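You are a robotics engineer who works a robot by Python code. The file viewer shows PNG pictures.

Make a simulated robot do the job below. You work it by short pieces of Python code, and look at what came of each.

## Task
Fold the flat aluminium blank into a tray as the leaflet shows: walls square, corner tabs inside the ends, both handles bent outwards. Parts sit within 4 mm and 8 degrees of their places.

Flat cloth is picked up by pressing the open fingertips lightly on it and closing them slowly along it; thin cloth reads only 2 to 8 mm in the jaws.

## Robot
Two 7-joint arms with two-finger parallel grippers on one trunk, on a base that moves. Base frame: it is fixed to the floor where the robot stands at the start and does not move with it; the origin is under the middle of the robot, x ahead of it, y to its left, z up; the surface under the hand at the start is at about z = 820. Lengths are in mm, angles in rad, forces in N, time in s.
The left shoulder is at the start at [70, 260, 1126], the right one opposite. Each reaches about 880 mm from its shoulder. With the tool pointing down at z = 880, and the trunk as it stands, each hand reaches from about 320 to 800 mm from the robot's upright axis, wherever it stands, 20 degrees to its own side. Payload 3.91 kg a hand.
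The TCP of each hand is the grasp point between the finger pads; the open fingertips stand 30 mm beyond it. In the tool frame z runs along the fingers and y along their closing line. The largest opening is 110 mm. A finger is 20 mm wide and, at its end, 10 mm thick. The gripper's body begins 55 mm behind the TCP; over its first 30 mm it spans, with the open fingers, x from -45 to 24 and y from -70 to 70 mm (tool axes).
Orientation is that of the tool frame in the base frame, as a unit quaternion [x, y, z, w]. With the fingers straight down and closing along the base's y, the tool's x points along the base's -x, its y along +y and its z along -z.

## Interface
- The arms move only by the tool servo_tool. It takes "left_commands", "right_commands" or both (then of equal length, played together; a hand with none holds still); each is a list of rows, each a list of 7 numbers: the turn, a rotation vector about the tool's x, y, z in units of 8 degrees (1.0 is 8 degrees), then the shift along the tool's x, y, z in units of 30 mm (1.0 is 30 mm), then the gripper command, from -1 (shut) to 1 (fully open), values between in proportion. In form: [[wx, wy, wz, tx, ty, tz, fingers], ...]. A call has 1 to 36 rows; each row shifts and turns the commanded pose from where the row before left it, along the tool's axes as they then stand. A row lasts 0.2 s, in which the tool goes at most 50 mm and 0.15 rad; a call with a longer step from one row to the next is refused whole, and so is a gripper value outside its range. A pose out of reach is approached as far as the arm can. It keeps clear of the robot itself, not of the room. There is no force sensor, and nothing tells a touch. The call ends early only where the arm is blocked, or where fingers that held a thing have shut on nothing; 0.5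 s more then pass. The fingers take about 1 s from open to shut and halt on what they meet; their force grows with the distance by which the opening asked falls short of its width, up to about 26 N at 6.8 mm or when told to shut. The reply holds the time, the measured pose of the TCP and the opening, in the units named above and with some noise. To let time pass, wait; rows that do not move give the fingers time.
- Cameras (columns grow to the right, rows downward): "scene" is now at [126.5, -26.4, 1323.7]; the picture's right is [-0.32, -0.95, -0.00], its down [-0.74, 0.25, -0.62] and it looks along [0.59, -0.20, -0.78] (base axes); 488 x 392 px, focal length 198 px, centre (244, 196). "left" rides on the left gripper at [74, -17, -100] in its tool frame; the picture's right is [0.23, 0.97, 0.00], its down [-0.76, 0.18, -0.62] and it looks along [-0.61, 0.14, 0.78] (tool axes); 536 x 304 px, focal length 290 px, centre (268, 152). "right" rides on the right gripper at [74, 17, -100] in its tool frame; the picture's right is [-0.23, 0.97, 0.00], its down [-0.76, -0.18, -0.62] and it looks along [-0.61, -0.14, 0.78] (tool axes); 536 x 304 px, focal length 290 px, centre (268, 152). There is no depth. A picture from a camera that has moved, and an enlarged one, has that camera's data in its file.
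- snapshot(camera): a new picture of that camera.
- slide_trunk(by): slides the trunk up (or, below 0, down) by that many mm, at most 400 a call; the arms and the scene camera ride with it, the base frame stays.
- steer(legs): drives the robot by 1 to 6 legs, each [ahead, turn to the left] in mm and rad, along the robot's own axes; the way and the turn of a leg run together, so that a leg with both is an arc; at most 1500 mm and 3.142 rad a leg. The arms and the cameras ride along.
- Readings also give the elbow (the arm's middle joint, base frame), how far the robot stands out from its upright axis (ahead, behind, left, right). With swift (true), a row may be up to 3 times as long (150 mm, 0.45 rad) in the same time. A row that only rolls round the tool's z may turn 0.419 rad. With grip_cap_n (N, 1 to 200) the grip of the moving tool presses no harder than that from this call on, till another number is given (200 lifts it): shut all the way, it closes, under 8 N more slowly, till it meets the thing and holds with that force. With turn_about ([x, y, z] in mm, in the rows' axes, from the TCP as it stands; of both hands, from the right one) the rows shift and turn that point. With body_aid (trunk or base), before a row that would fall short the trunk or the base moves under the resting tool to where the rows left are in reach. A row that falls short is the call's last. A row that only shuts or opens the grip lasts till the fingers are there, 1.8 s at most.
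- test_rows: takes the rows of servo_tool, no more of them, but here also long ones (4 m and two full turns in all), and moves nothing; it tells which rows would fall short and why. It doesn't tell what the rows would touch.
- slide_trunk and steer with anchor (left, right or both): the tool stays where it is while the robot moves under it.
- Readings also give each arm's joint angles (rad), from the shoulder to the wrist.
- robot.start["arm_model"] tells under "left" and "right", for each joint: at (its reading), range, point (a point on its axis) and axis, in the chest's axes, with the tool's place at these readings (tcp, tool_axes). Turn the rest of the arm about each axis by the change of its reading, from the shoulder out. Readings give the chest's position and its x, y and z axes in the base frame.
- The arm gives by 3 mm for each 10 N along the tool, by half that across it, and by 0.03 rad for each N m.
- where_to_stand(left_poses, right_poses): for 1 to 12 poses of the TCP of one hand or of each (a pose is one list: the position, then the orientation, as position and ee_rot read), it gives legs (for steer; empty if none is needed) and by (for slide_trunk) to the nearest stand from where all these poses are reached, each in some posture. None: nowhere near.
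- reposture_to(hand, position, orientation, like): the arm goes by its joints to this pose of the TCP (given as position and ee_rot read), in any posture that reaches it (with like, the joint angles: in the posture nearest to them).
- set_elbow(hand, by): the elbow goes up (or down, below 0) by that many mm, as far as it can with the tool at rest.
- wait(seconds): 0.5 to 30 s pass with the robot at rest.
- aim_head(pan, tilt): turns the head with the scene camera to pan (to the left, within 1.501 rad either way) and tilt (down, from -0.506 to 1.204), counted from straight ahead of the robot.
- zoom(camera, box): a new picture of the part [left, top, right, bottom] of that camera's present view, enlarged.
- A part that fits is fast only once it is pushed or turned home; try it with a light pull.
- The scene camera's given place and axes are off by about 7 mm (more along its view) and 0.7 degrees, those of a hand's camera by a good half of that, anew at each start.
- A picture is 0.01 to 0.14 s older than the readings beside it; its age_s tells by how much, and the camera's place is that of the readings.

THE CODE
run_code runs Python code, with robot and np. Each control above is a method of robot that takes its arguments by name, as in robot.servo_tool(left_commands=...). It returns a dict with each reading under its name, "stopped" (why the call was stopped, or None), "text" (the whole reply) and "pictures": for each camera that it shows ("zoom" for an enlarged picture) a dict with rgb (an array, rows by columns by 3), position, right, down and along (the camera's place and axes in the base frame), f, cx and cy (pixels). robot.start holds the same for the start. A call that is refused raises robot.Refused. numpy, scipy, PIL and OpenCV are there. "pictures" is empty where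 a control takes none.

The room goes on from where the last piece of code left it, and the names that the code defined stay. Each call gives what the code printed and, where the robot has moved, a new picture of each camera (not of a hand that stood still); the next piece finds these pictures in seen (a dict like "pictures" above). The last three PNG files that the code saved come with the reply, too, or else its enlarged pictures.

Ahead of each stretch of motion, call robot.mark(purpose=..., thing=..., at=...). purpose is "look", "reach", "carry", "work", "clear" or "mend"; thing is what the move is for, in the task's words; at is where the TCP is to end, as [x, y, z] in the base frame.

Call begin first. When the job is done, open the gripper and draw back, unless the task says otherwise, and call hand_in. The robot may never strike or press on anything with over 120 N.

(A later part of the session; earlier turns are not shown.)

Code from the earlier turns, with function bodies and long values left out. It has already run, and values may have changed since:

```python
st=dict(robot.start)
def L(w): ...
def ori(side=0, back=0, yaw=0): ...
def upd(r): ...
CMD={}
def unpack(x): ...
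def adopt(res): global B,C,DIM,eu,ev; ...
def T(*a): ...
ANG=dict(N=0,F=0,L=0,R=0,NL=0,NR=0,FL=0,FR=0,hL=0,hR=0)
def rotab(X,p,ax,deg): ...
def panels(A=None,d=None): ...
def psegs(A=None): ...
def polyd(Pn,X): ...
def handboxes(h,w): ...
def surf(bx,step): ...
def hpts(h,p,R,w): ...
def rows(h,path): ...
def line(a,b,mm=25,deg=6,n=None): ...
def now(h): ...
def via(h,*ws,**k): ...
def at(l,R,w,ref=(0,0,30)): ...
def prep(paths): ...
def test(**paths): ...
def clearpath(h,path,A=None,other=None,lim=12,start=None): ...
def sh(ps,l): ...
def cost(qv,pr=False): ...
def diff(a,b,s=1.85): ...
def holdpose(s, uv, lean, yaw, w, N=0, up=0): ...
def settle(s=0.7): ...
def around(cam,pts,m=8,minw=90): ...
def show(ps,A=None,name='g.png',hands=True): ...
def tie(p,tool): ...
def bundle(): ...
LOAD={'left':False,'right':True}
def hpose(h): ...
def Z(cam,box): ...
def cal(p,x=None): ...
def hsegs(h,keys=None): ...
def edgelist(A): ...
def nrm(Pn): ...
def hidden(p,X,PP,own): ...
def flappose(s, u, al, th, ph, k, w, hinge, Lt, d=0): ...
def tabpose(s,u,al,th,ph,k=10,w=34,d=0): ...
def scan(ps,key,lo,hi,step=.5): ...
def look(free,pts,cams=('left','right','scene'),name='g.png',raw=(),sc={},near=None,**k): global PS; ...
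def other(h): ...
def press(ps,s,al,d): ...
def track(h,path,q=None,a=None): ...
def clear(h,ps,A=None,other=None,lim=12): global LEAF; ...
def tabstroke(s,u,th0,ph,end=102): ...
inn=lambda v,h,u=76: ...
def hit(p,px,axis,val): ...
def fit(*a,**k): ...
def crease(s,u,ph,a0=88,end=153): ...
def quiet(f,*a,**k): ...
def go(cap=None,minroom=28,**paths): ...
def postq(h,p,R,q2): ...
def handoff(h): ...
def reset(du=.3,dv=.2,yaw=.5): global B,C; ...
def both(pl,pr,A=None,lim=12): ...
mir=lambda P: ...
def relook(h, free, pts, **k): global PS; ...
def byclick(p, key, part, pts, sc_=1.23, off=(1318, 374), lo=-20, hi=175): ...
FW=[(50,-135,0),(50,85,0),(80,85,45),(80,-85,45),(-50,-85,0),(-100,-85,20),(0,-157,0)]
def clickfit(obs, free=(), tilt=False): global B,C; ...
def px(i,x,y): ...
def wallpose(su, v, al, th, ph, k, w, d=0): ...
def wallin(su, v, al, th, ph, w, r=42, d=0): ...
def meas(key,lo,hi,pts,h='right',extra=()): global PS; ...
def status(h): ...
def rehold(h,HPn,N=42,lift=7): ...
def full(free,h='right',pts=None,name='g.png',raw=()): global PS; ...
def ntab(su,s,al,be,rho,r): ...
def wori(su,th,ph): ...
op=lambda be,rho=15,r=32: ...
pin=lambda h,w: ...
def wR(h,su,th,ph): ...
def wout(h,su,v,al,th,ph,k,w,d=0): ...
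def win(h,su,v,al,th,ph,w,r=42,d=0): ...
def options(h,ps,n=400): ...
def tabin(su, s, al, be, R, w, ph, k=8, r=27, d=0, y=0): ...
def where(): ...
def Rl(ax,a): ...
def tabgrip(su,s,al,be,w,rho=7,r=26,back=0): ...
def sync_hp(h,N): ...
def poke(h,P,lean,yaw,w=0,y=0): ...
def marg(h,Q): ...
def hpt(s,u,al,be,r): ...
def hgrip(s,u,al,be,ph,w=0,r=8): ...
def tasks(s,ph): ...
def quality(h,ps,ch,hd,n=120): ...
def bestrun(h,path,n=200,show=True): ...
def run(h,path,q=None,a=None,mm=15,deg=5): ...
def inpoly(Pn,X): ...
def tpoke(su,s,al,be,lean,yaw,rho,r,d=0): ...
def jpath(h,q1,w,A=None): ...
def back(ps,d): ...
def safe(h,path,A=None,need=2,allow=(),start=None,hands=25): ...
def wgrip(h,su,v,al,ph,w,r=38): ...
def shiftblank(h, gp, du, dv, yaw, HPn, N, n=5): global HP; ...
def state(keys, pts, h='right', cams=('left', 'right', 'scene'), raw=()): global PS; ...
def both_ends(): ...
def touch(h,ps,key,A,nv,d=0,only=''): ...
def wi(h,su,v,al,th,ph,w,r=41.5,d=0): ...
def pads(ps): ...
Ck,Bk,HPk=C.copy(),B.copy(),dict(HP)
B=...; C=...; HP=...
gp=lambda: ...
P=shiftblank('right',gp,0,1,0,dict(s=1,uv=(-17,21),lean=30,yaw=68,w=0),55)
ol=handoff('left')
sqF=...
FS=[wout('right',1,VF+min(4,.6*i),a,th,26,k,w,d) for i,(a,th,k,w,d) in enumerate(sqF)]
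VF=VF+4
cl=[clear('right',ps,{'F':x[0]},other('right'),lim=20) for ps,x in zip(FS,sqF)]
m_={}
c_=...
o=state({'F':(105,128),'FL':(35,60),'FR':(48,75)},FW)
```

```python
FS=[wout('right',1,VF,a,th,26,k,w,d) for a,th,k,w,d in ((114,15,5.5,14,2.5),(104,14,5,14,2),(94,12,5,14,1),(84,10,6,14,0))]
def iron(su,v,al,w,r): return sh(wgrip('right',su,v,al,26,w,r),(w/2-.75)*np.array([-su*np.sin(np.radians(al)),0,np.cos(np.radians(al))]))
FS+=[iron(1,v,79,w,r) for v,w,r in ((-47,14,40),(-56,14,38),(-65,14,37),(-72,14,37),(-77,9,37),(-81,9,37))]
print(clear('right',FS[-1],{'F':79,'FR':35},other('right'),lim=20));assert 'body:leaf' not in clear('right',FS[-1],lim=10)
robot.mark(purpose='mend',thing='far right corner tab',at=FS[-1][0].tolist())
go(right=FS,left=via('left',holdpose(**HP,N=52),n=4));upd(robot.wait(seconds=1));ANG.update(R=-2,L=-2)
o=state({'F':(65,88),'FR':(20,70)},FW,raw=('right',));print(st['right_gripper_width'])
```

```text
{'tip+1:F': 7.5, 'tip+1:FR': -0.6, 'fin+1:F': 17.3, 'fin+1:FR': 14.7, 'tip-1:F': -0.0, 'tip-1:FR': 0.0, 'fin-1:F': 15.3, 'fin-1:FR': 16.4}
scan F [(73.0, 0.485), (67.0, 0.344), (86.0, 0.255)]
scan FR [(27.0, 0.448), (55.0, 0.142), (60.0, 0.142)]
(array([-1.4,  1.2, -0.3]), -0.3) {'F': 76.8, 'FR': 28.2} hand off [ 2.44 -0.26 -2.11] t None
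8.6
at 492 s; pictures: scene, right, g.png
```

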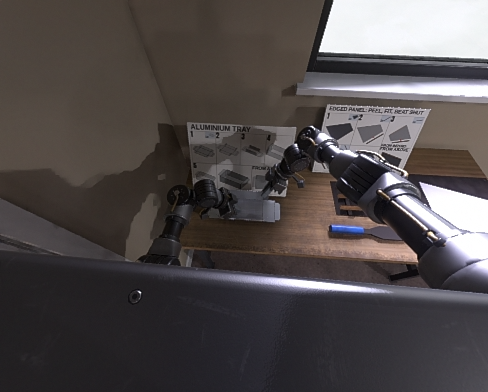

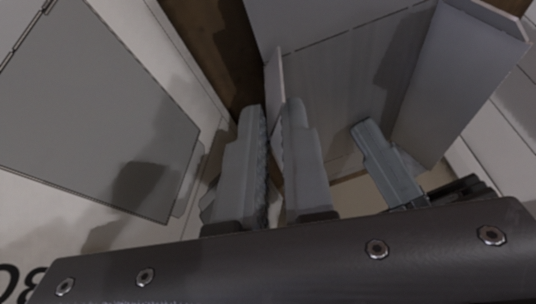

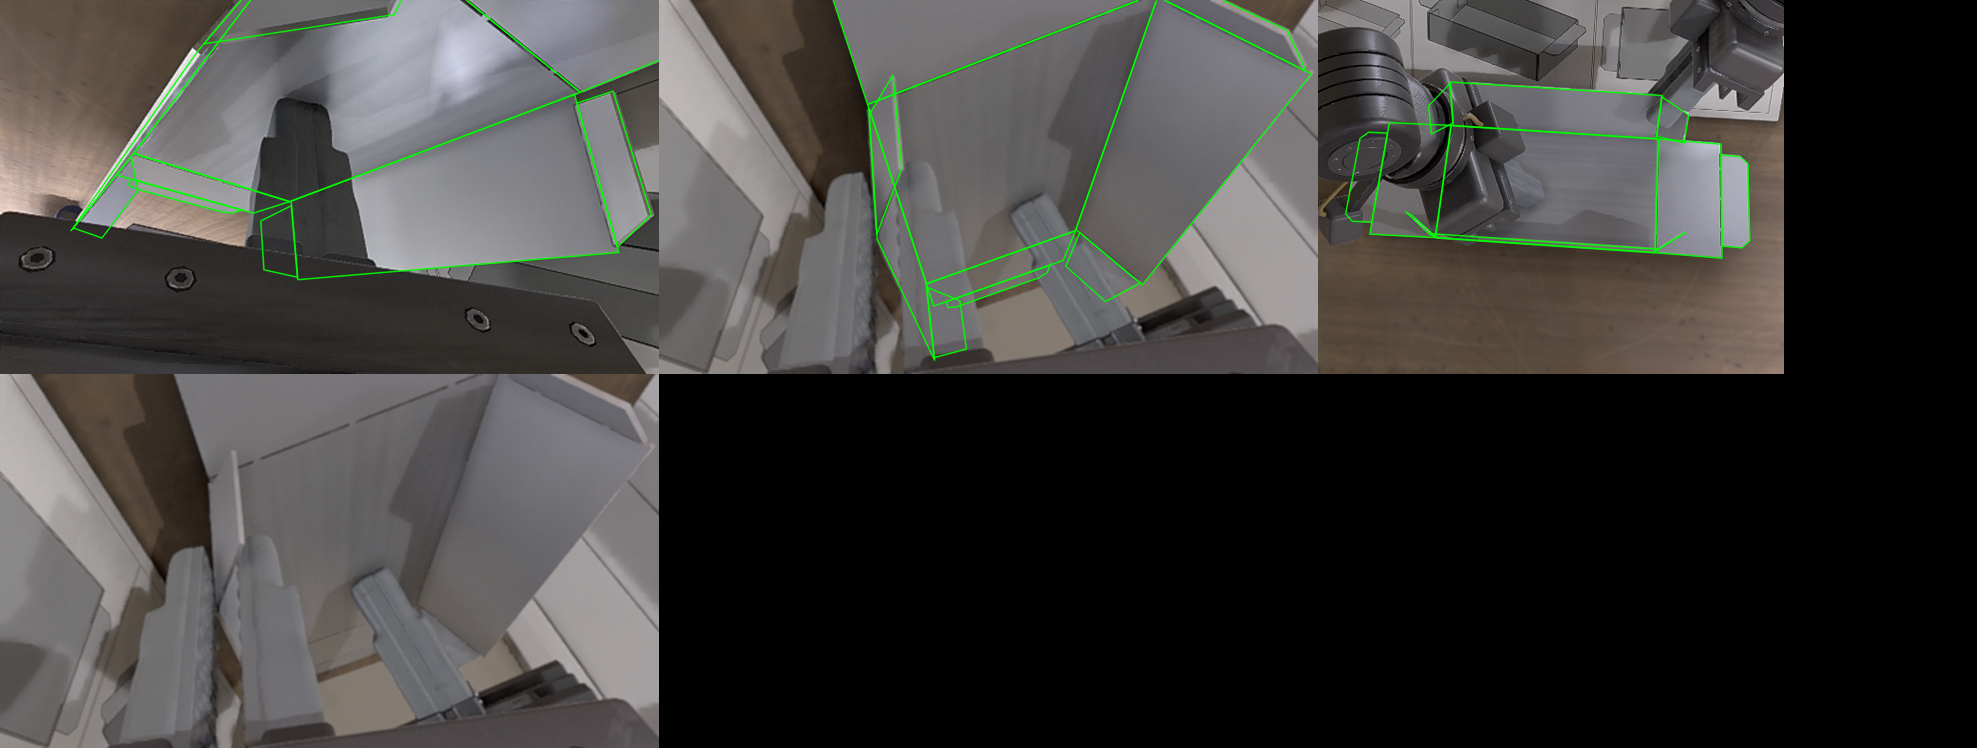

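```python
upd(robot.wait(seconds=.8));CMD['right']=(CMD['right'][0]+B@(.4*o),CMD['right'][1])
FS=[iron(1,v,a,w,r) for v,a,w,r in ((-75,78,14,37),(-64,77,14,40),(-52,77,14,43))]
FS+=[wout('right',1,VF,a,th,26,k,14,d) for a,th,k,d in ((80,11,3.5,1),(88,13,3.5,1.5),(96,15,3.5,2),(104,15,4,2.5),(111,15,4.5,3),(117,15,5,4),(122,15,6,5),(127,15,6.5,5.5))]
robot.mark(purpose='work',thing='far long wall',at=wout('right',1,VF,160,12,26,5.5,14,5)[0].tolist())
go(right=FS)
o=state({'F':(112,132),'FL':(30,58),'FR':(30,62)},FW)
```

```text
scan F [(126.0, 0.701), (121.0, 0.554)]
scan FL [(44.0, 0.189), (41.0, 0.15), (47.0, 0.14)]
scan FR [(40.0, 0.575), (44.0, 0.571)]
(array([-0.8,  1.9, -0.3]), -0.4) {'F': 125.2, 'FL': 43.9, 'FR': 37.1} hand off [6.98 1.84 1.96] t None
at 497 s; pictures: scene, right, g.png
```

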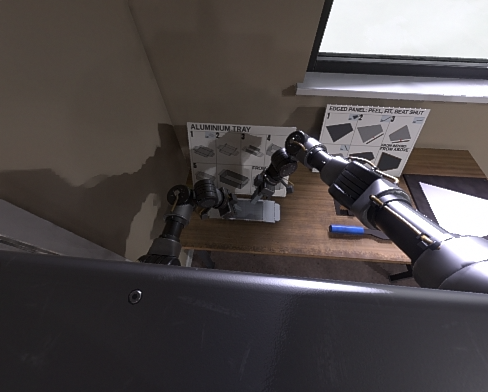

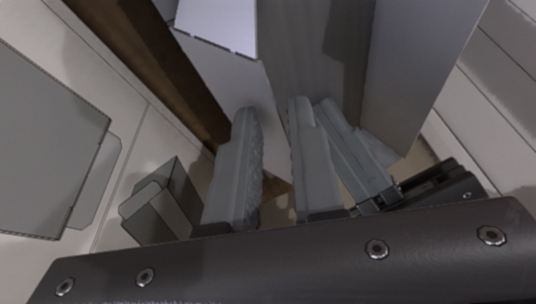

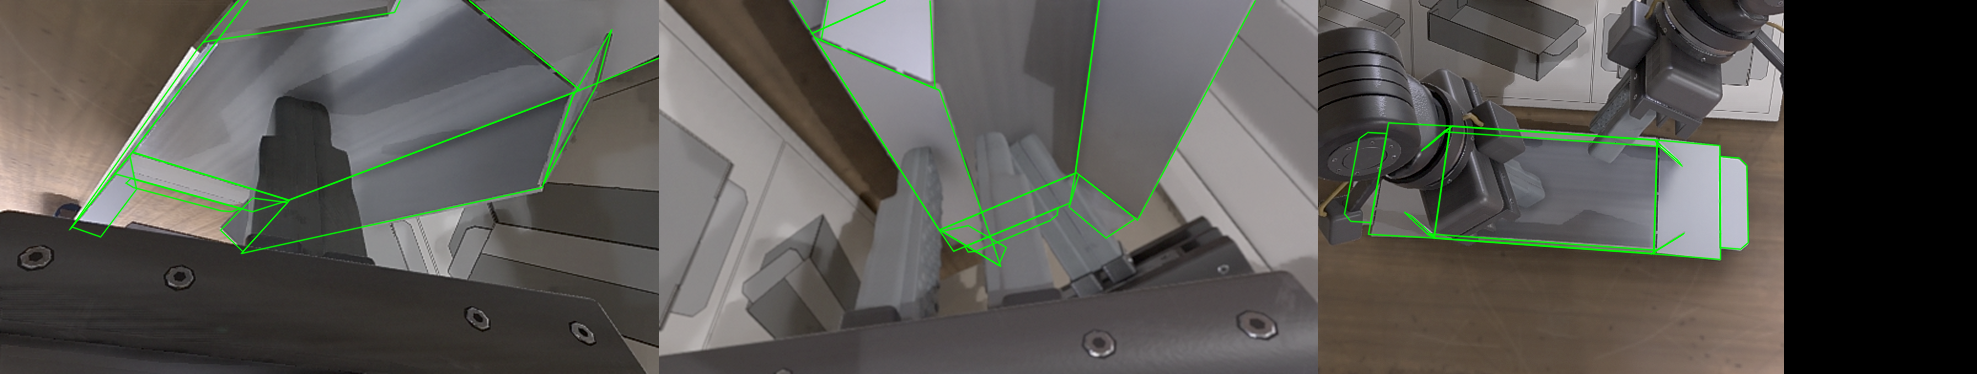

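```python
CMD['right']=(CMD['right'][0]+B@np.array([1.5,0,0]),CMD['right'][1])
pR=[wout('right',1,VF,a,15,26,k,14,d) for a,k,d in ((131,6.5,5.5),(136,6.5,5.5),(141,6.5,5.5),(146,6,5.5),(151,6,5.5))]
safe('right',pR,{'F':179,'FL':0,'FR':0},need=0,hands=33)
go(right=pR)
o=state({'F':(138,158),'FL':(8,30),'FR':(8,30)},FW,raw=('left','right'))
ol=handoff('left');tp=(CMD['left'][0]+B@ol,CMD['left'][1],0);print(L(tp[0]+tp[1]@[9.5,0,29.8]),[clear('left',tp,{'F':a,'FL':8}) for a in (157,162)])
```

```text
right {'tip+1:other': 37, 'tip-1:other': 43}
scan F [(145.0, 0.304), (143.0, 0.274), (140.0, 0.241)]
scan FL [(14.0, 0.332), (10.0, 0.297), (19.0, 0.138)]
scan FR [(27.0, 0.728), (17.0, 0.325)]
(array([-1.7,  1.8, -0.3]), -0.5) {'F': 156.2, 'FL': 11.6, 'FR': 11.9} hand off [1.63 1.04 1.62] t None
left true tip - commanded [[ 1.17  5.42 14.65]]
[-12.7   21.68   1.  ] [{'tip+1:base': 0.6, 'tip+1:F': 2.0, 'fin+1:F': 9.7, 'tip-1:base': 0.6, 'tip-1:F': 11.1}, {'tip+1:base': 0.6, 'tip+1:F': -0.3, 'fin+1:F': 11.6, 'tip-1:base': 0.6, 'tip-1:F': 8.7}]
at 498 s; pictures: scene, right, g.png
```

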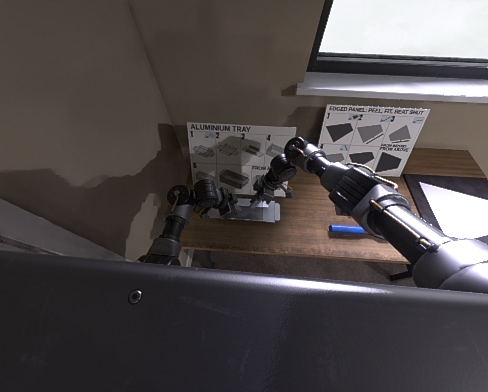

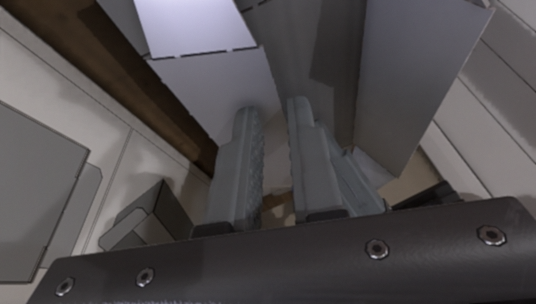

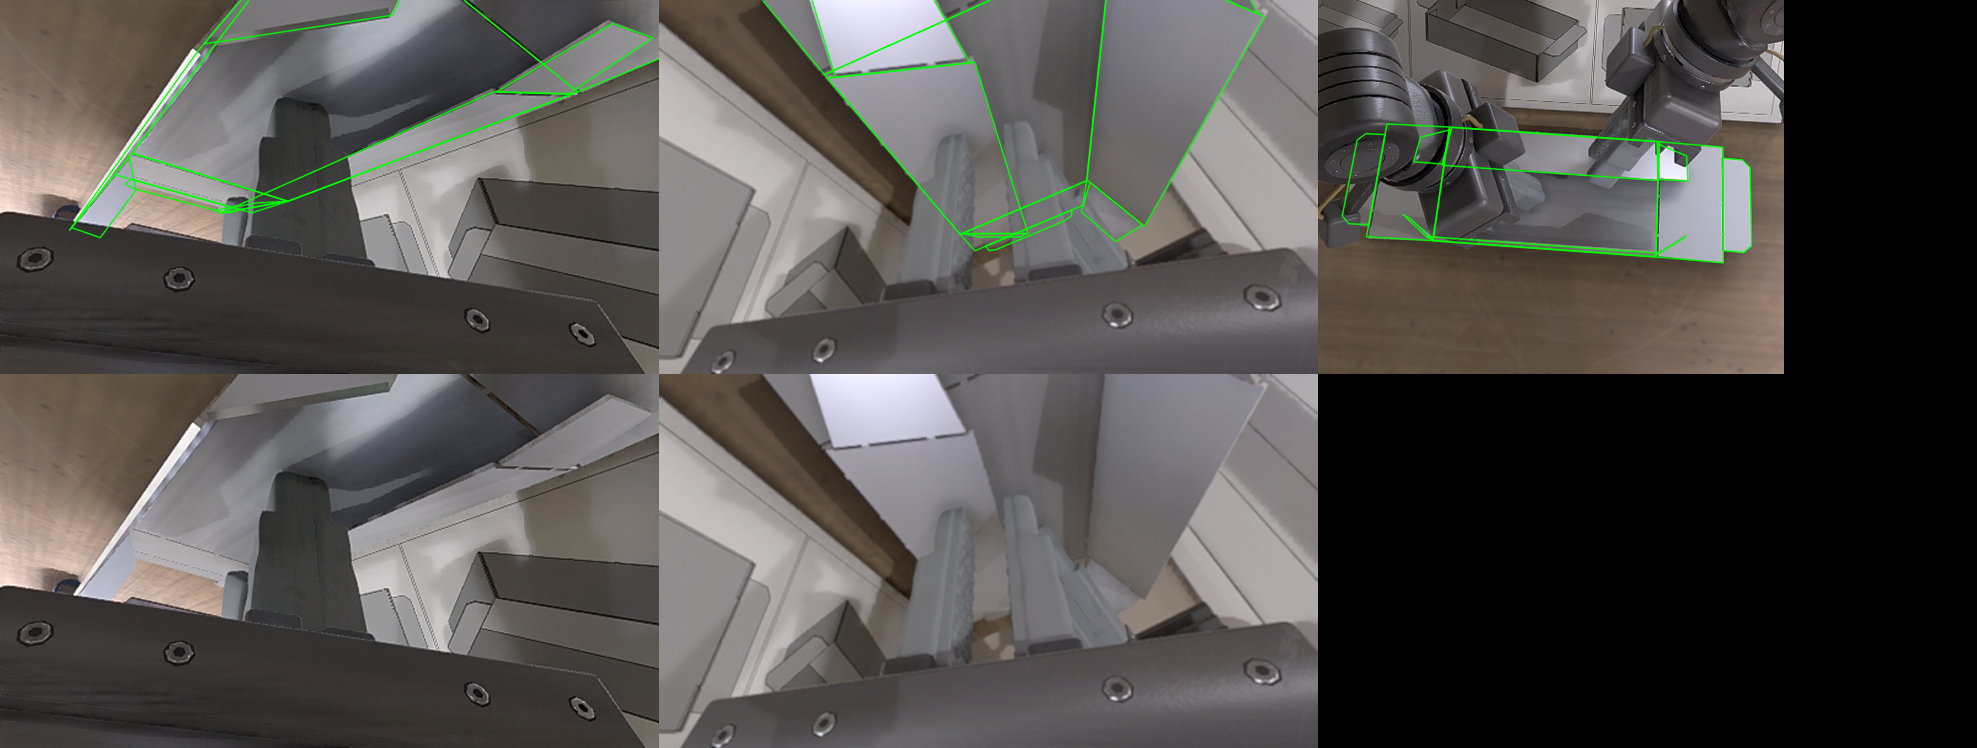

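```python
pR=[wout('right',1,VF,a,th,26,k,14,d) for a,th,k,d in ((153.5,14,5.7,5.5),(156,13,5.5,5.5))]
go(left=via('left',sh(now('left'),(0,1,3)),n=2),right=pR);upd(robot.wait(seconds=1))
o=state({'F':(156,167),'FL':(4,16),'FR':(4,16)},FW)
```

```text
scan F [(162.0, 0.723)]
scan FL [(12.0, 0.292)]
scan FR []
(array([-1.8,  0.6, -0.3]), -0.5) {'F': 161.6, 'FL': 7.4, 'FR': 10.8} hand off [1.33 0.98 1.76] t None
at 500 s; pictures: scene, right, g.png
```

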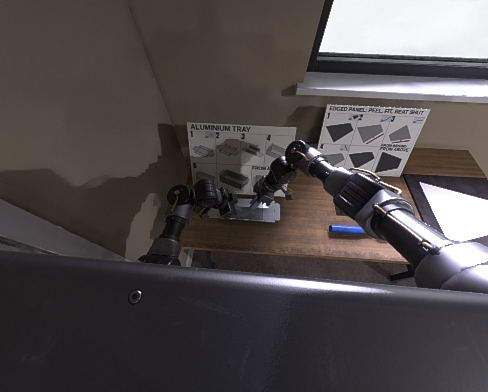

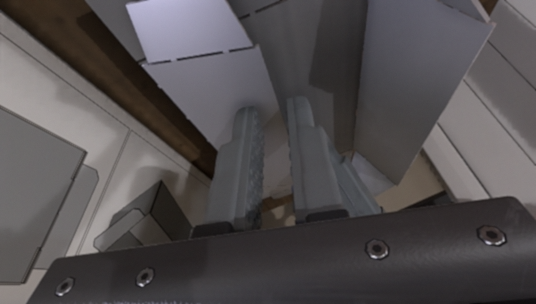

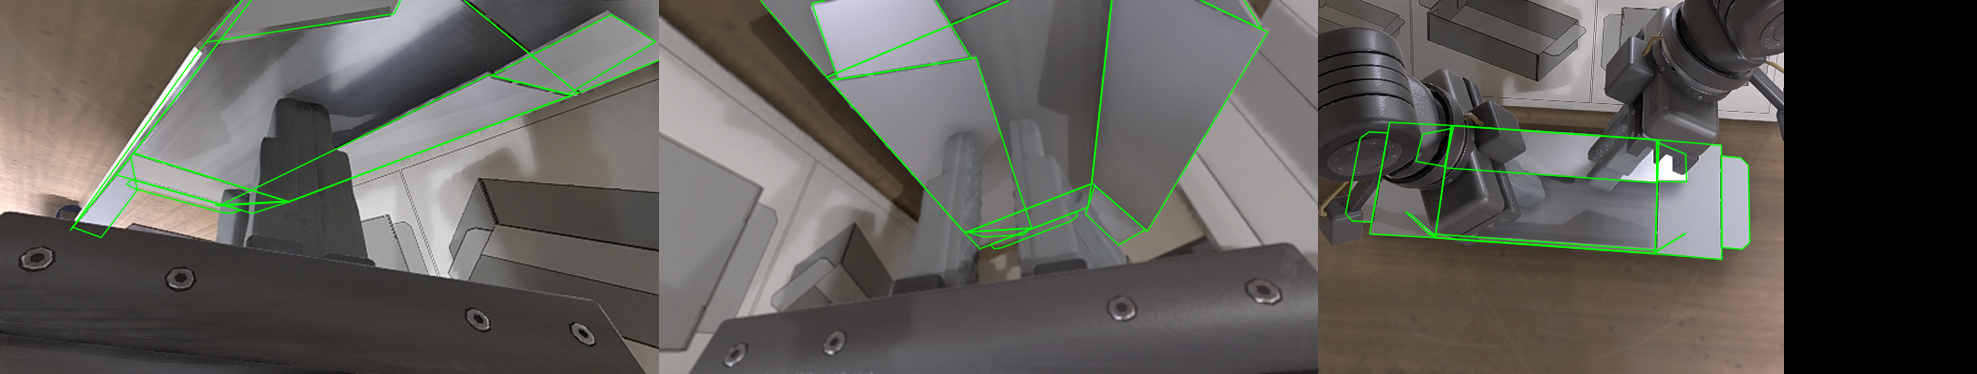

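```python
upd(robot.wait(seconds=.5))
pR=[wout('right',1,VF,a,th,26,k,w,d) for a,th,k,w,d in ((150,13,5,14,4),(143,14,5,14,3),(136,14,4.5,14,2.5),(129,14,4,14,2),(121,12,4,18,1.5),(113,10,4,22,1),(105,7,4,26,.5),(97,5,4,26,0),(89,3,4,26,-1),(82,2,4,26,-2))]
assert 'body:leaf' not in clear('right',pR[-1],lim=12)
go(right=pR);LOAD['right']=False
o=state({'F':(80,105),'FL':(20,55),'FR':(20,55)},FW)
```

```text
scan F [(89.0, 0.631), (81.0, 0.333), (97.0, 0.284)]
scan FL [(40.0, 0.43), (44.0, 0.364), (32.0, 0.275)]
scan FR [(44.0, 0.272), (52.0, 0.163), (42.0, 0.161)]
(array([-2.1,  0.7, -0.3]), -0.5) {'F': 89.8, 'FL': 39.3, 'FR': 37.6} hand off [ 0.14 -0.16 -0.68] t None
at 504 s; pictures: scene, right, g.png
```

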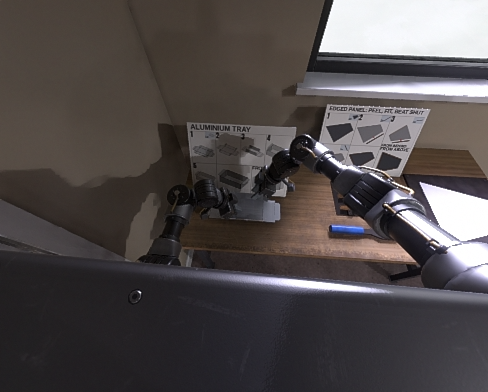

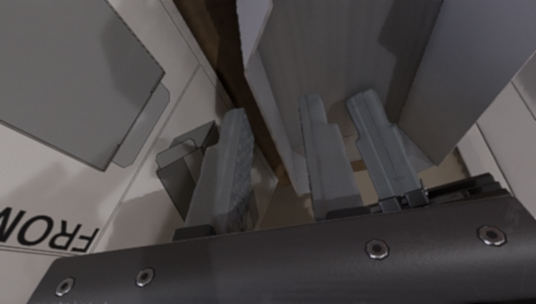

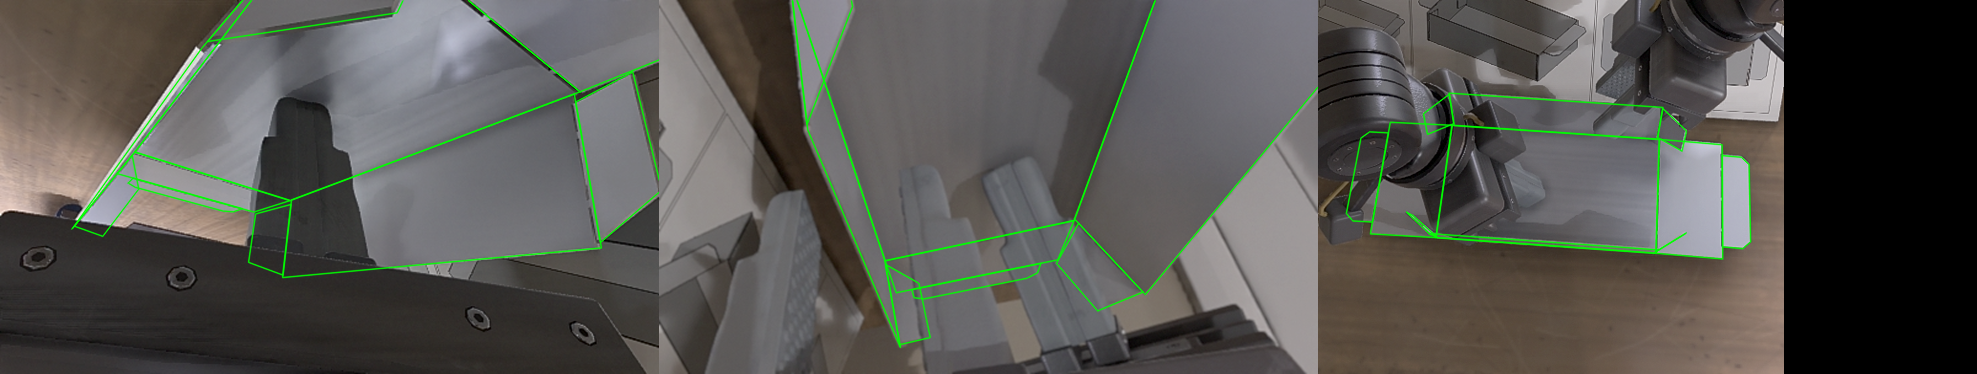

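```python
VI=VF-8.5
pR=[wi('right',1,VI,a,th,26,w,d=d) for a,th,w,d in ((102,1,20,0),(91,0,16,0),(82,-2,16,.5),(73,-4,16,1),(65,-6,16,1.2))]
for ps in [now('right')]+pR: print(pads(ps))
c_=clear('right',pR[-1],{'F':62},other('right'),lim=25);print(c_);assert c_.get('body:leaf',99)>10
robot.mark(purpose='work',thing='far long wall: lean it out so the ends can pass',at=pR[-1][0].tolist())
go(right=pR);o=state({'F':(52,80)},FW)
```

```text
[[33.4, -48.6, 40.7], [59.4, -48.6, 39.8]]
[[38.6, -48.5, 39.3], [58.6, -48.5, 39.0]]
[[48.1, -48.5, 40.7], [64.1, -48.5, 40.7]]
[[55.2, -48.5, 40.4], [71.2, -48.5, 40.9]]
[[62.0, -48.5, 38.9], [78.0, -48.5, 40.0]]
[[67.6, -48.5, 36.7], [83.5, -48.5, 38.4]]
{'tip+1:F': 1.0, 'fin+1:F': 19.4, 'tip-1:F': 9.2, 'fin-1:F': 20.9}
scan F [(61.0, 0.847), (66.0, 0.439), (75.0, 0.386)]
(array([-0.9, -0.5, -0.3]), -0.6) {'F': 63.7} hand off [-0.15 -0.15 -0.14] t None
at 505 s; pictures: scene, right, g.png
```

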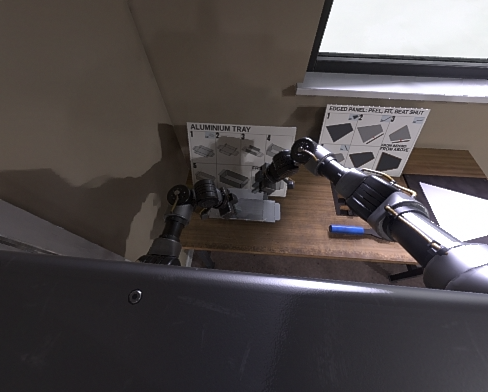

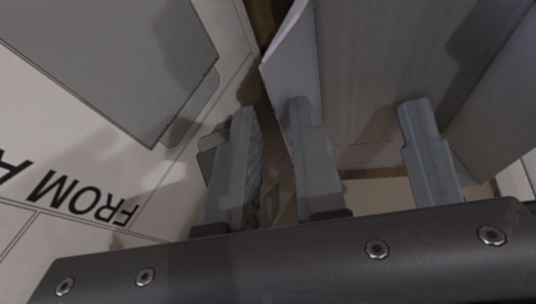

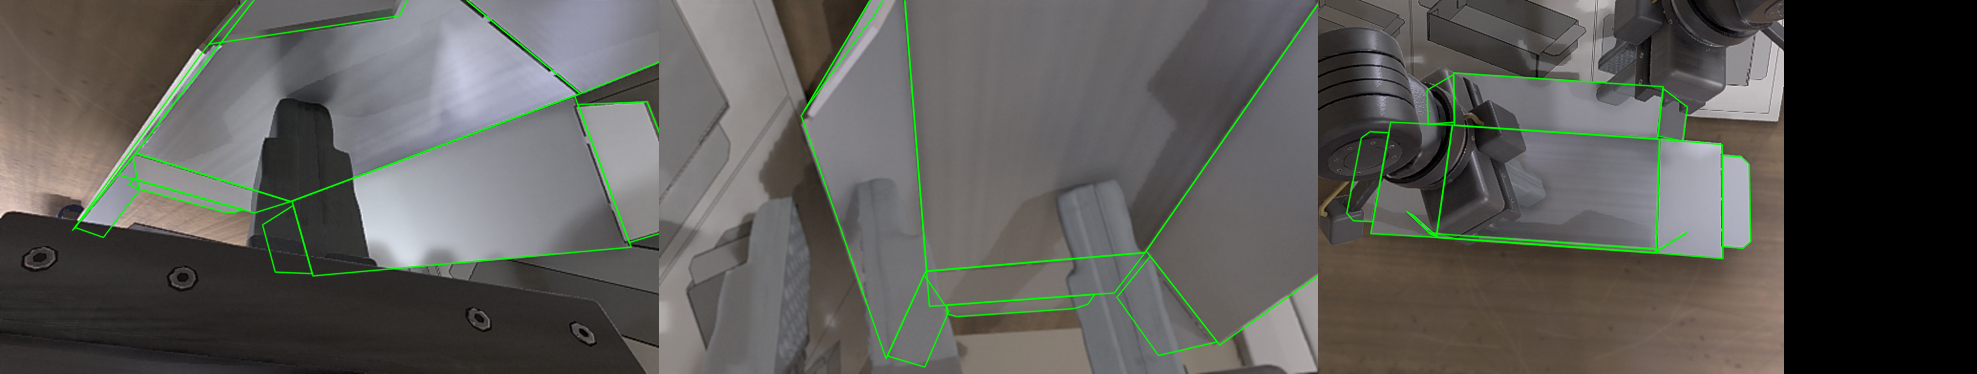

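```python
LE_=DIM[8]-DIM[1]
def elift(s,u,al,th,ph,k,w,d=0): return flappose(s,u,al,th,ph,k,w,DIM[1],LE_,d)
def hg(s,u,al,be,ph,w=0,r=8,d=0,rad=0):
    a=np.radians(al);ps=at(hpt(s,u,al,be,r+9.5*np.sin(np.radians(ph))),ori(s*(90-al+be),ph),w)
    return sh(ps,np.array([0,-s*np.sin(a),np.cos(a)])*d-rad*np.array([0,s*np.cos(a),np.sin(a)]))
ph=8;kk=21.5-8-9.5*np.sin(np.radians(ph))
sqE=((-2,35,kk,34,-5),(0,35,kk,34,.5),(10,35,kk,34,1.2),(22,35,kk,32,1.5),(34,33,kk,27,1.5),(46,31,kk,20,1.2),(58,30,kk,13,1))
E=[elift(-1,0,a,th,ph,k,w,d) for a,th,k,w,d in sqE]
sqG=((60,0),(75,15),(90,32),(110,55),(130,78),(145,97),(155,110),(125,85),(92,62))
G=[hg(-1,0,a,b,ph) for a,b in sqG]
for ps,x in zip(E,sqE): print(x[0],clear('right',ps,{'F':68,'R':x[0]},other('right')))
for ps,x in zip(G,sqG): print(x,clear('right',ps,{'F':68,'R':x[0],'hR':x[1],'NR':160,'FR':160},other('right')))
print(run('right',[sh(now('right'),(0,0,30)),sh(E[0],(0,0,30))]+E+G+[at((0,-93,60),ori(0,ph),18),at((0,-90,35),ori(0,ph),18)]))
Q=track('right',[sh(now('right'),(0,0,30)),sh(E[0],(0,0,30))]+E+G);print(Q[[1,2,8,15,17]],marg('right',Q))
```

```text
-2 {'tip+1:R': 2.9, 'tip+1:hR': 9.7, 'tip-1:hR': 4.7, 'tip-1:table': 5.3}
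0 {'tip+1:R': 7.2, 'tip-1:hR': -0.7, 'tip-1:table': 10.9}
10 {'tip-1:hR': -0.7}
22 {'tip-1:R': 10.9, 'tip-1:hR': -0.7}
34 {'tip-1:R': 8.9, 'tip-1:hR': -0.7}
46 {'tip-1:R': 7.7, 'tip-1:hR': -0.7}
58 {'tip-1:R': 7.2, 'tip-1:hR': -0.7}
(60, 0) {'tip+1:R': 7.2, 'tip+1:hR': -0.7, 'tip-1:R': 7.2, 'tip-1:hR': -0.7}
(75, 15) {'tip+1:R': 7.2, 'tip+1:hR': -0.7, 'tip-1:R': 7.2, 'tip-1:hR': -0.7}
(90, 32) {'tip+1:R': 7.2, 'tip+1:hR': -0.7, 'tip-1:R': 7.2, 'tip-1:hR': -0.7}
(110, 55) {'tip+1:R': 7.2, 'tip+1:hR': -0.7, 'tip-1:R': 7.2, 'tip-1:hR': -0.7}
(130, 78) {'tip+1:R': 7.2, 'tip+1:hR': -0.7, 'tip-1:R': 7.2, 'tip-1:hR': -0.7}
(145, 97) {'tip+1:R': 7.1, 'tip+1:hR': -0.7, 'tip-1:R': 5.9, 'tip-1:hR': -0.7}
(155, 110) {'tip+1:R': 6.7, 'tip+1:hR': -0.7, 'tip-1:R': 3.3, 'tip-1:hR': -0.7}
(125, 85) {'tip+1:R': 7.2, 'tip+1:hR': -0.7, 'tip-1:R': 7.2, 'tip-1:hR': -0.7}
(92, 62) {'tip+1:R': 7.2, 'tip+1:hR': -0.7, 'tip-1:R': 7.2, 'tip-1:hR': -0.7}
(0.03, 200, array([ 1.  ,  0.14, -1.48,  1.33, -1.35, -0.67,  2.64]))
end q [ 0.39  0.33 -0.45  1.26 -1.14 -0.08  1.63] elbow [-265. -402.  240.] room 
[[ 0.44  0.38 -0.56  1.4  -1.18 -0.49  1.78]
 [ 0.43  0.36 -0.59  1.3  -1.1  -0.47  1.67]
 [ 0.51  0.32 -0.61  1.5  -1.3  -0.65  1.99]
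 [ 0.43  0.23 -0.58  1.31 -1.06 -0.42  1.71]
 [ 0.39  0.33 -0.45  1.26 -1.14 -0.08  1.63]] [0.33 0.28 0.36 0.35 0.32 0.28 0.24 0.19 0.17 0.17 0.16 0.18 0.24 0.3  0.37 0.4  0.35 0.33]
at 505 s; pictures: none, as the robot has not moved
```

```python
upd(robot.wait(seconds=3))
ph=15
r0=wi('right',1,VI,76,-6,26,22);a1=sh(r0,(0,-4,24))
e0=elift(-1,0,-2,35,ph,6,36,-6);eh=back(e0,22);m=sh(line(a1,eh,n=2)[0],(0,-8,28))
pR=[r0]+line(r0,a1,n=2)+line(a1,m,deg=8)+line(m,eh,deg=8)
safe('right',pR,{'F':69},start=r0,need=3)
robot.mark(purpose='reach',thing='right end wall and its handle',at=e0[0].tolist())
go(right=pR);ANG['F']=68.5
RE=np.vstack([panels()[k] for k in ('R','hR','NR','FR')])
o=state({'F':(62,78),'R':(-6,2),'FR':(28,48),'NR':(28,48),'N':(64,74)},RE,raw=('right',));print(st['right_joint angles'])
```

```text
right {'tip+1:F': 5.0}
scan F [(66.0, 0.437), (71.0, 0.34)]
scan R [(-2.0, 0.902)]
scan FR [(36.0, 0.498), (45.0, 0.348)]
scan NR [(47.0, 0.428), (35.0, 0.307), (38.0, 0.265)]
scan N [(69.0, 0.587), (71.0, 0.535), (65.0, 0.235)]
(array([ 1.3, -0.4, -0.3]), -0.6) {'F': 68.4, 'R': -2.1, 'FR': 37.0, 'NR': 36.8, 'N': 69.1} hand off [-0.62  0.03 -0.45] t None
[0.321, 0.436, -0.555, 1.525, -1.005, -0.518, 1.707]
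at 511 s; pictures: scene, right, g.png
```

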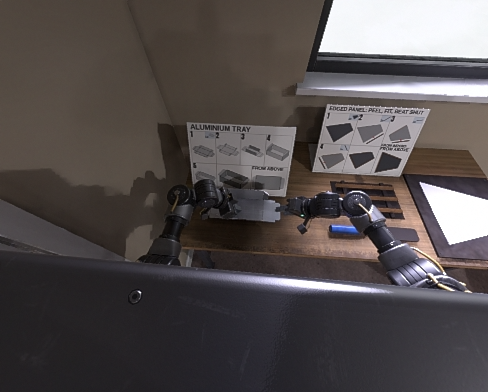

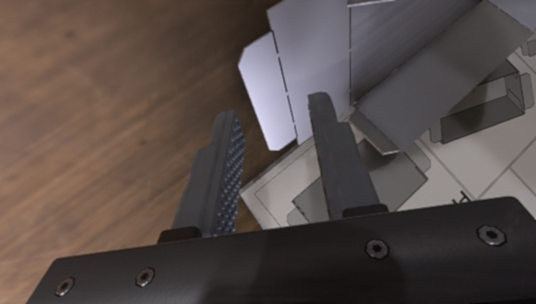

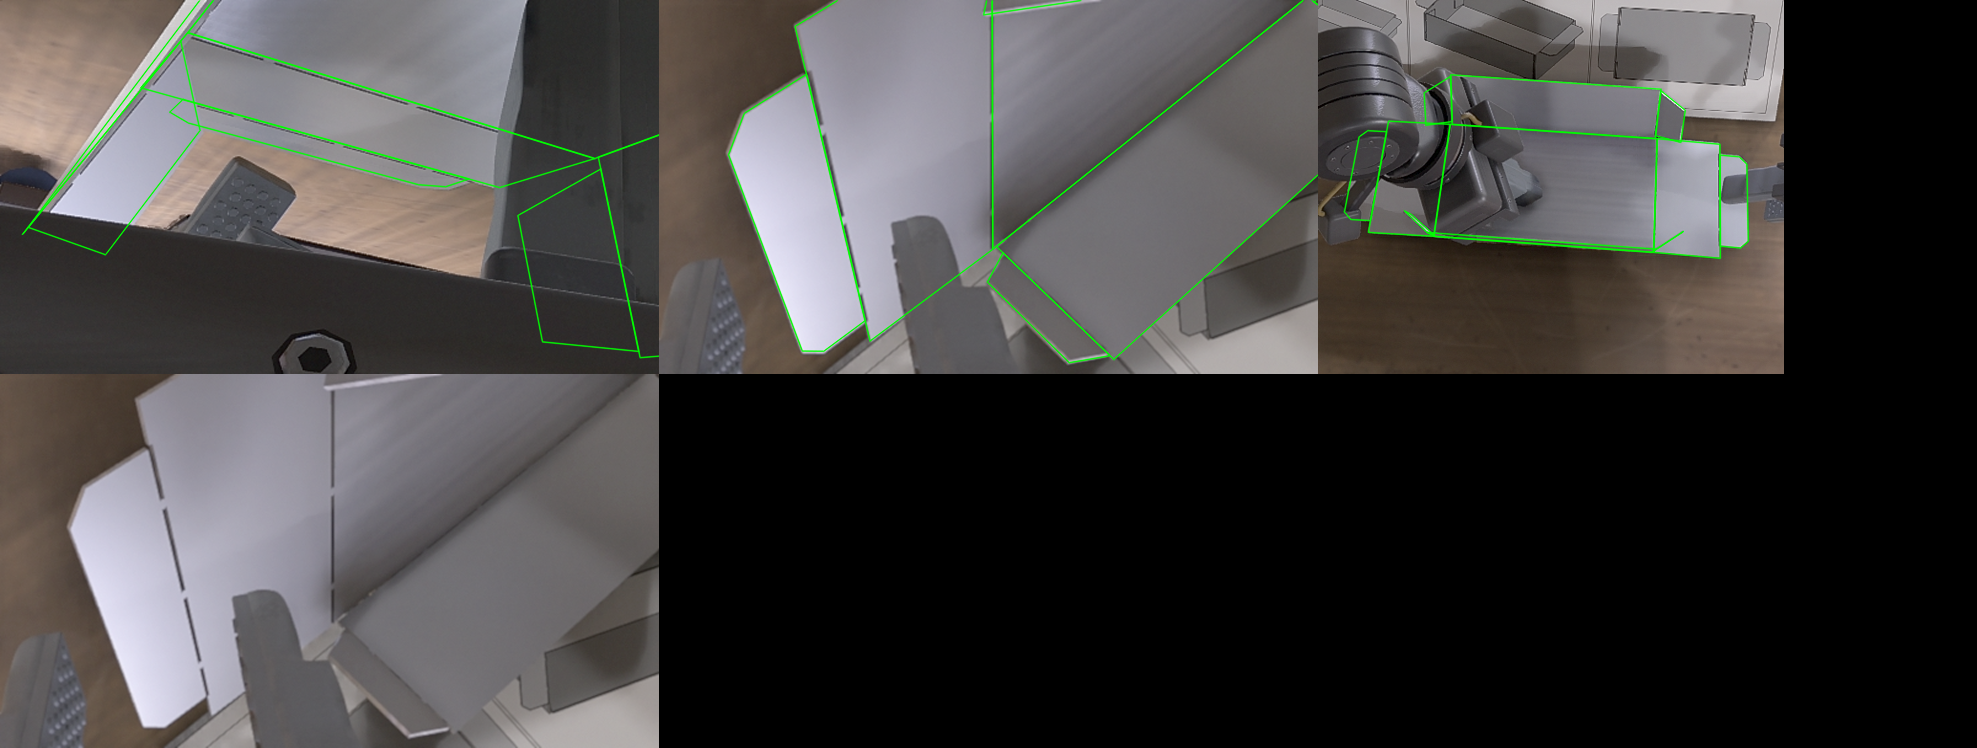

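```python
CMD['right']=(CMD['right'][0]+B@(.6*o),CMD['right'][1])
kk=21.5-8-9.5*np.sin(np.radians(ph))
e0=elift(-1,0,-2,35,ph,6,36,-4)
pR=via('right',e0,n=3);safe('right',pR,need=2.5)
sqE=((0,35,6.5,36,.3),(7,38,7.5,33,.8),(15,41,8.5,29,1),(24,44,9.5,24,1.2),(32,47,10.5,18,1.2),(39,50,kk,13,1))
E=[elift(-1,0,a,th,ph,k,w,d) for a,th,k,w,d in sqE]
for ps,x in zip(E,sqE): print(x[0],clear('right',ps,{'R':x[0]},other('right'),lim=8))
robot.mark(purpose='work',thing='right end wall',at=hg(-1,0,155,115,ph)[0].tolist())
go(right=pR+E);LOAD['right']=True
RE=np.vstack([panels({'R':40})[k] for k in ('R','hR','NR','FR')])
o=state({'R':(28,46),'hR':(-15,5)},RE,raw=('right',))
```

```text
right {'tip-1:hR': 3.6, 'tip+1:R': 8.8, 'tip-1:table': 9.9}
0 {'tip-1:hR': -0.6}
7 {'tip-1:hR': -0.7}
15 {'tip-1:hR': -0.7}
24 {'tip-1:hR': -0.7}
32 {'tip-1:R': 8.0, 'tip-1:hR': -0.7}
39 {'tip-1:R': 7.2, 'tip-1:hR': -0.7}
scan R [(38.0, 0.468)]
scan hR [(-4.0, 0.532), (-8.0, 0.36)]
(array([-0.5, -0.4, -0.3]), -0.4) {'R': 37.7, 'hR': -5.1} hand off [-0.06 -0.31 -0.74] t None
at 514 s; pictures: scene, right, g.png
```

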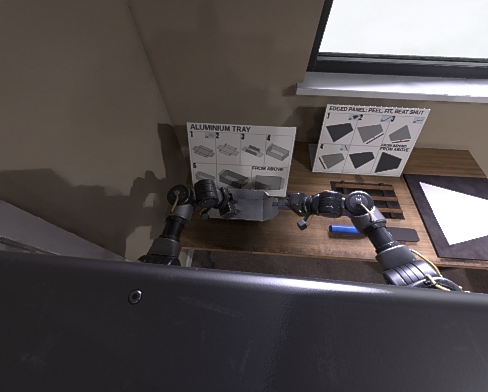

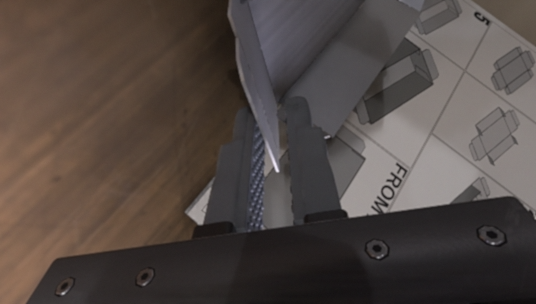

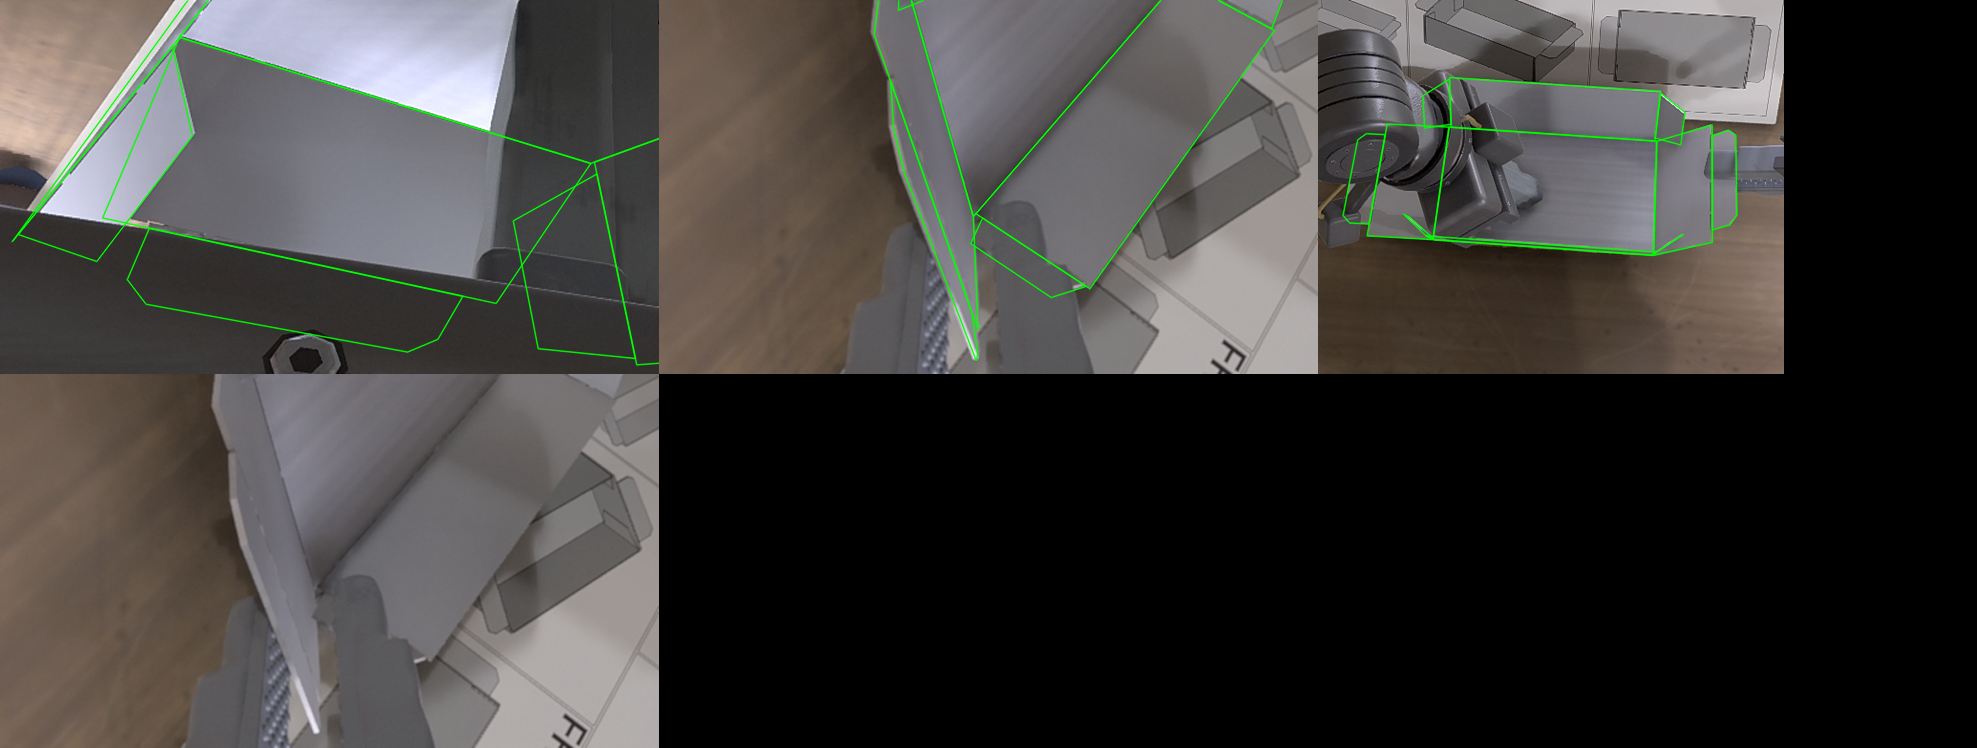

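```python
g=hg(-1,0,40,0,ph);go(right=[g,g,g]);print(st['right_gripper_width'])
G=[hg(-1,0,a,a-40,ph,d=1,rad=1) for a in (47,55,63,71,79,87)]
go(right=G)
def endpts(s,a,b): m='RL'[s>0];P=panels({m:a,'h'+m:b,'N'+m:90,'F'+m:90});return np.vstack([P[k] for k in (m,'h'+m,'N'+m,'F'+m)])
o=state({'R':(76,94),'hR':(30,52),'NR':(70,95),'FR':(70,95),'N':(58,72),'F':(58,72)},endpts(-1,87,47),raw=('left','right','scene'));print(st['right_gripper_width'])
```

```text
0.3
scan R [(84.0, 0.392), (93.0, 0.244), (90.0, 0.229)]
scan hR [(44.0, 0.438), (40.0, 0.398)]
scan NR [(82.0, 0.367), (87.0, 0.32), (94.0, 0.3)]
scan FR [(85.0, 0.275), (90.0, 0.225), (77.0, 0.195)]
scan N [(70.0, 0.547), (67.0, 0.52)]
scan F [(66.0, 0.486)]
(array([ 1. , -2.3, -0.3]), -0.8) {'R': 85.0, 'hR': 44.0, 'NR': 86.9, 'FR': 78.3, 'N': 66.6, 'F': 67.9} hand off [ 1.56 -2.61 -0.7 ] t None
0.3
at 516 s; pictures: scene, right, g.png
```

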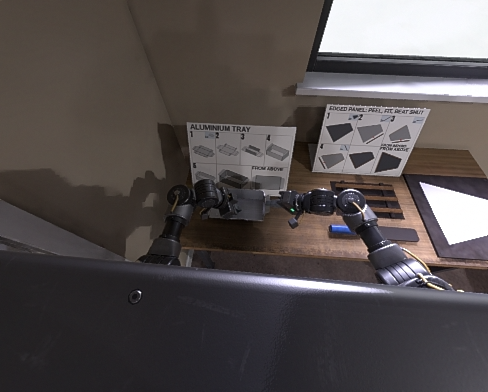

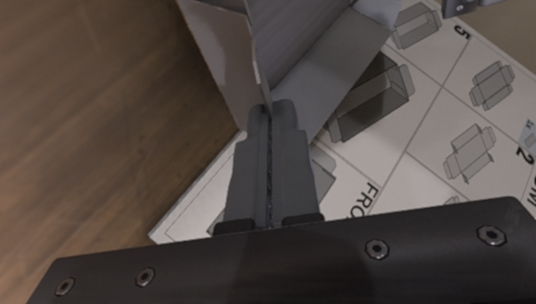

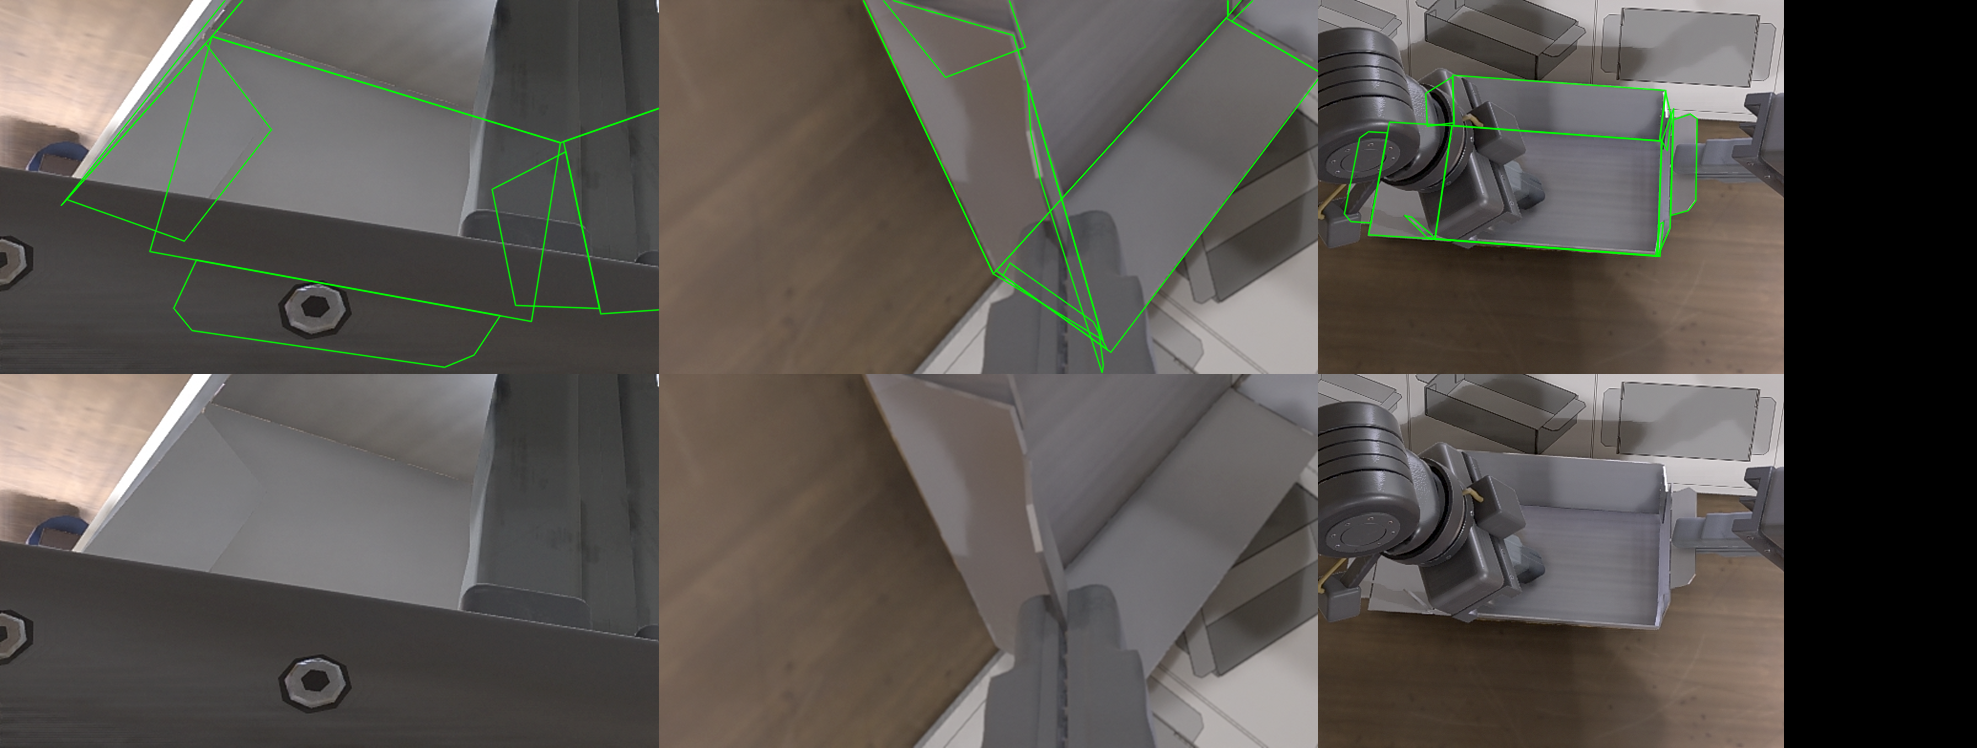

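```python
def rel(h,ref,path):
    # carry a path over so that its reference pose coincides with what the hand is now told
    p0,Ra=ref[:2];p1,Rb=CMD[h];T=Rb@Ra.T;return [(p1+T@(p-p0),T@R,w) for p,R,w in path]
hq=lambda a,d=1:hg(-1,0,a,a-40,ph,d=d,rad=1)
go(right=rel('right',hq(87),[hq(a,d) for a,d in ((93,1.5),(99,2),(105,2),(111,2))]))
o=state({'R':(98,116),'hR':(55,76),'NR':(100,150),'FR':(100,150),'N':(55,72),'F':(55,72)},endpts(-1,110,70),raw=('left','right','scene'));print(st['right_gripper_width'])
```

```text
scan R [(110.0, 0.389), (113.0, 0.306), (115.0, 0.287)]
scan hR [(70.0, 0.406), (66.0, 0.348)]
scan NR [(133.0, 0.537), (135.0, 0.508), (129.0, 0.505)]
scan FR [(130.0, 0.399), (134.0, 0.324), (103.0, 0.277)]
scan N [(64.0, 0.604), (66.0, 0.547), (59.0, 0.331)]
scan F [(67.0, 0.539), (61.0, 0.387)]
(array([-0.3, -1.9, -0.3]), -0.7) {'R': 108.5, 'hR': 68.1, 'NR': 133.3, 'FR': 128.8, 'N': 68.1, 'F': 65.4} hand off [ 0.5  -3.55  0.95] t None
0.3
at 518 s; pictures: scene, right, g.png
```

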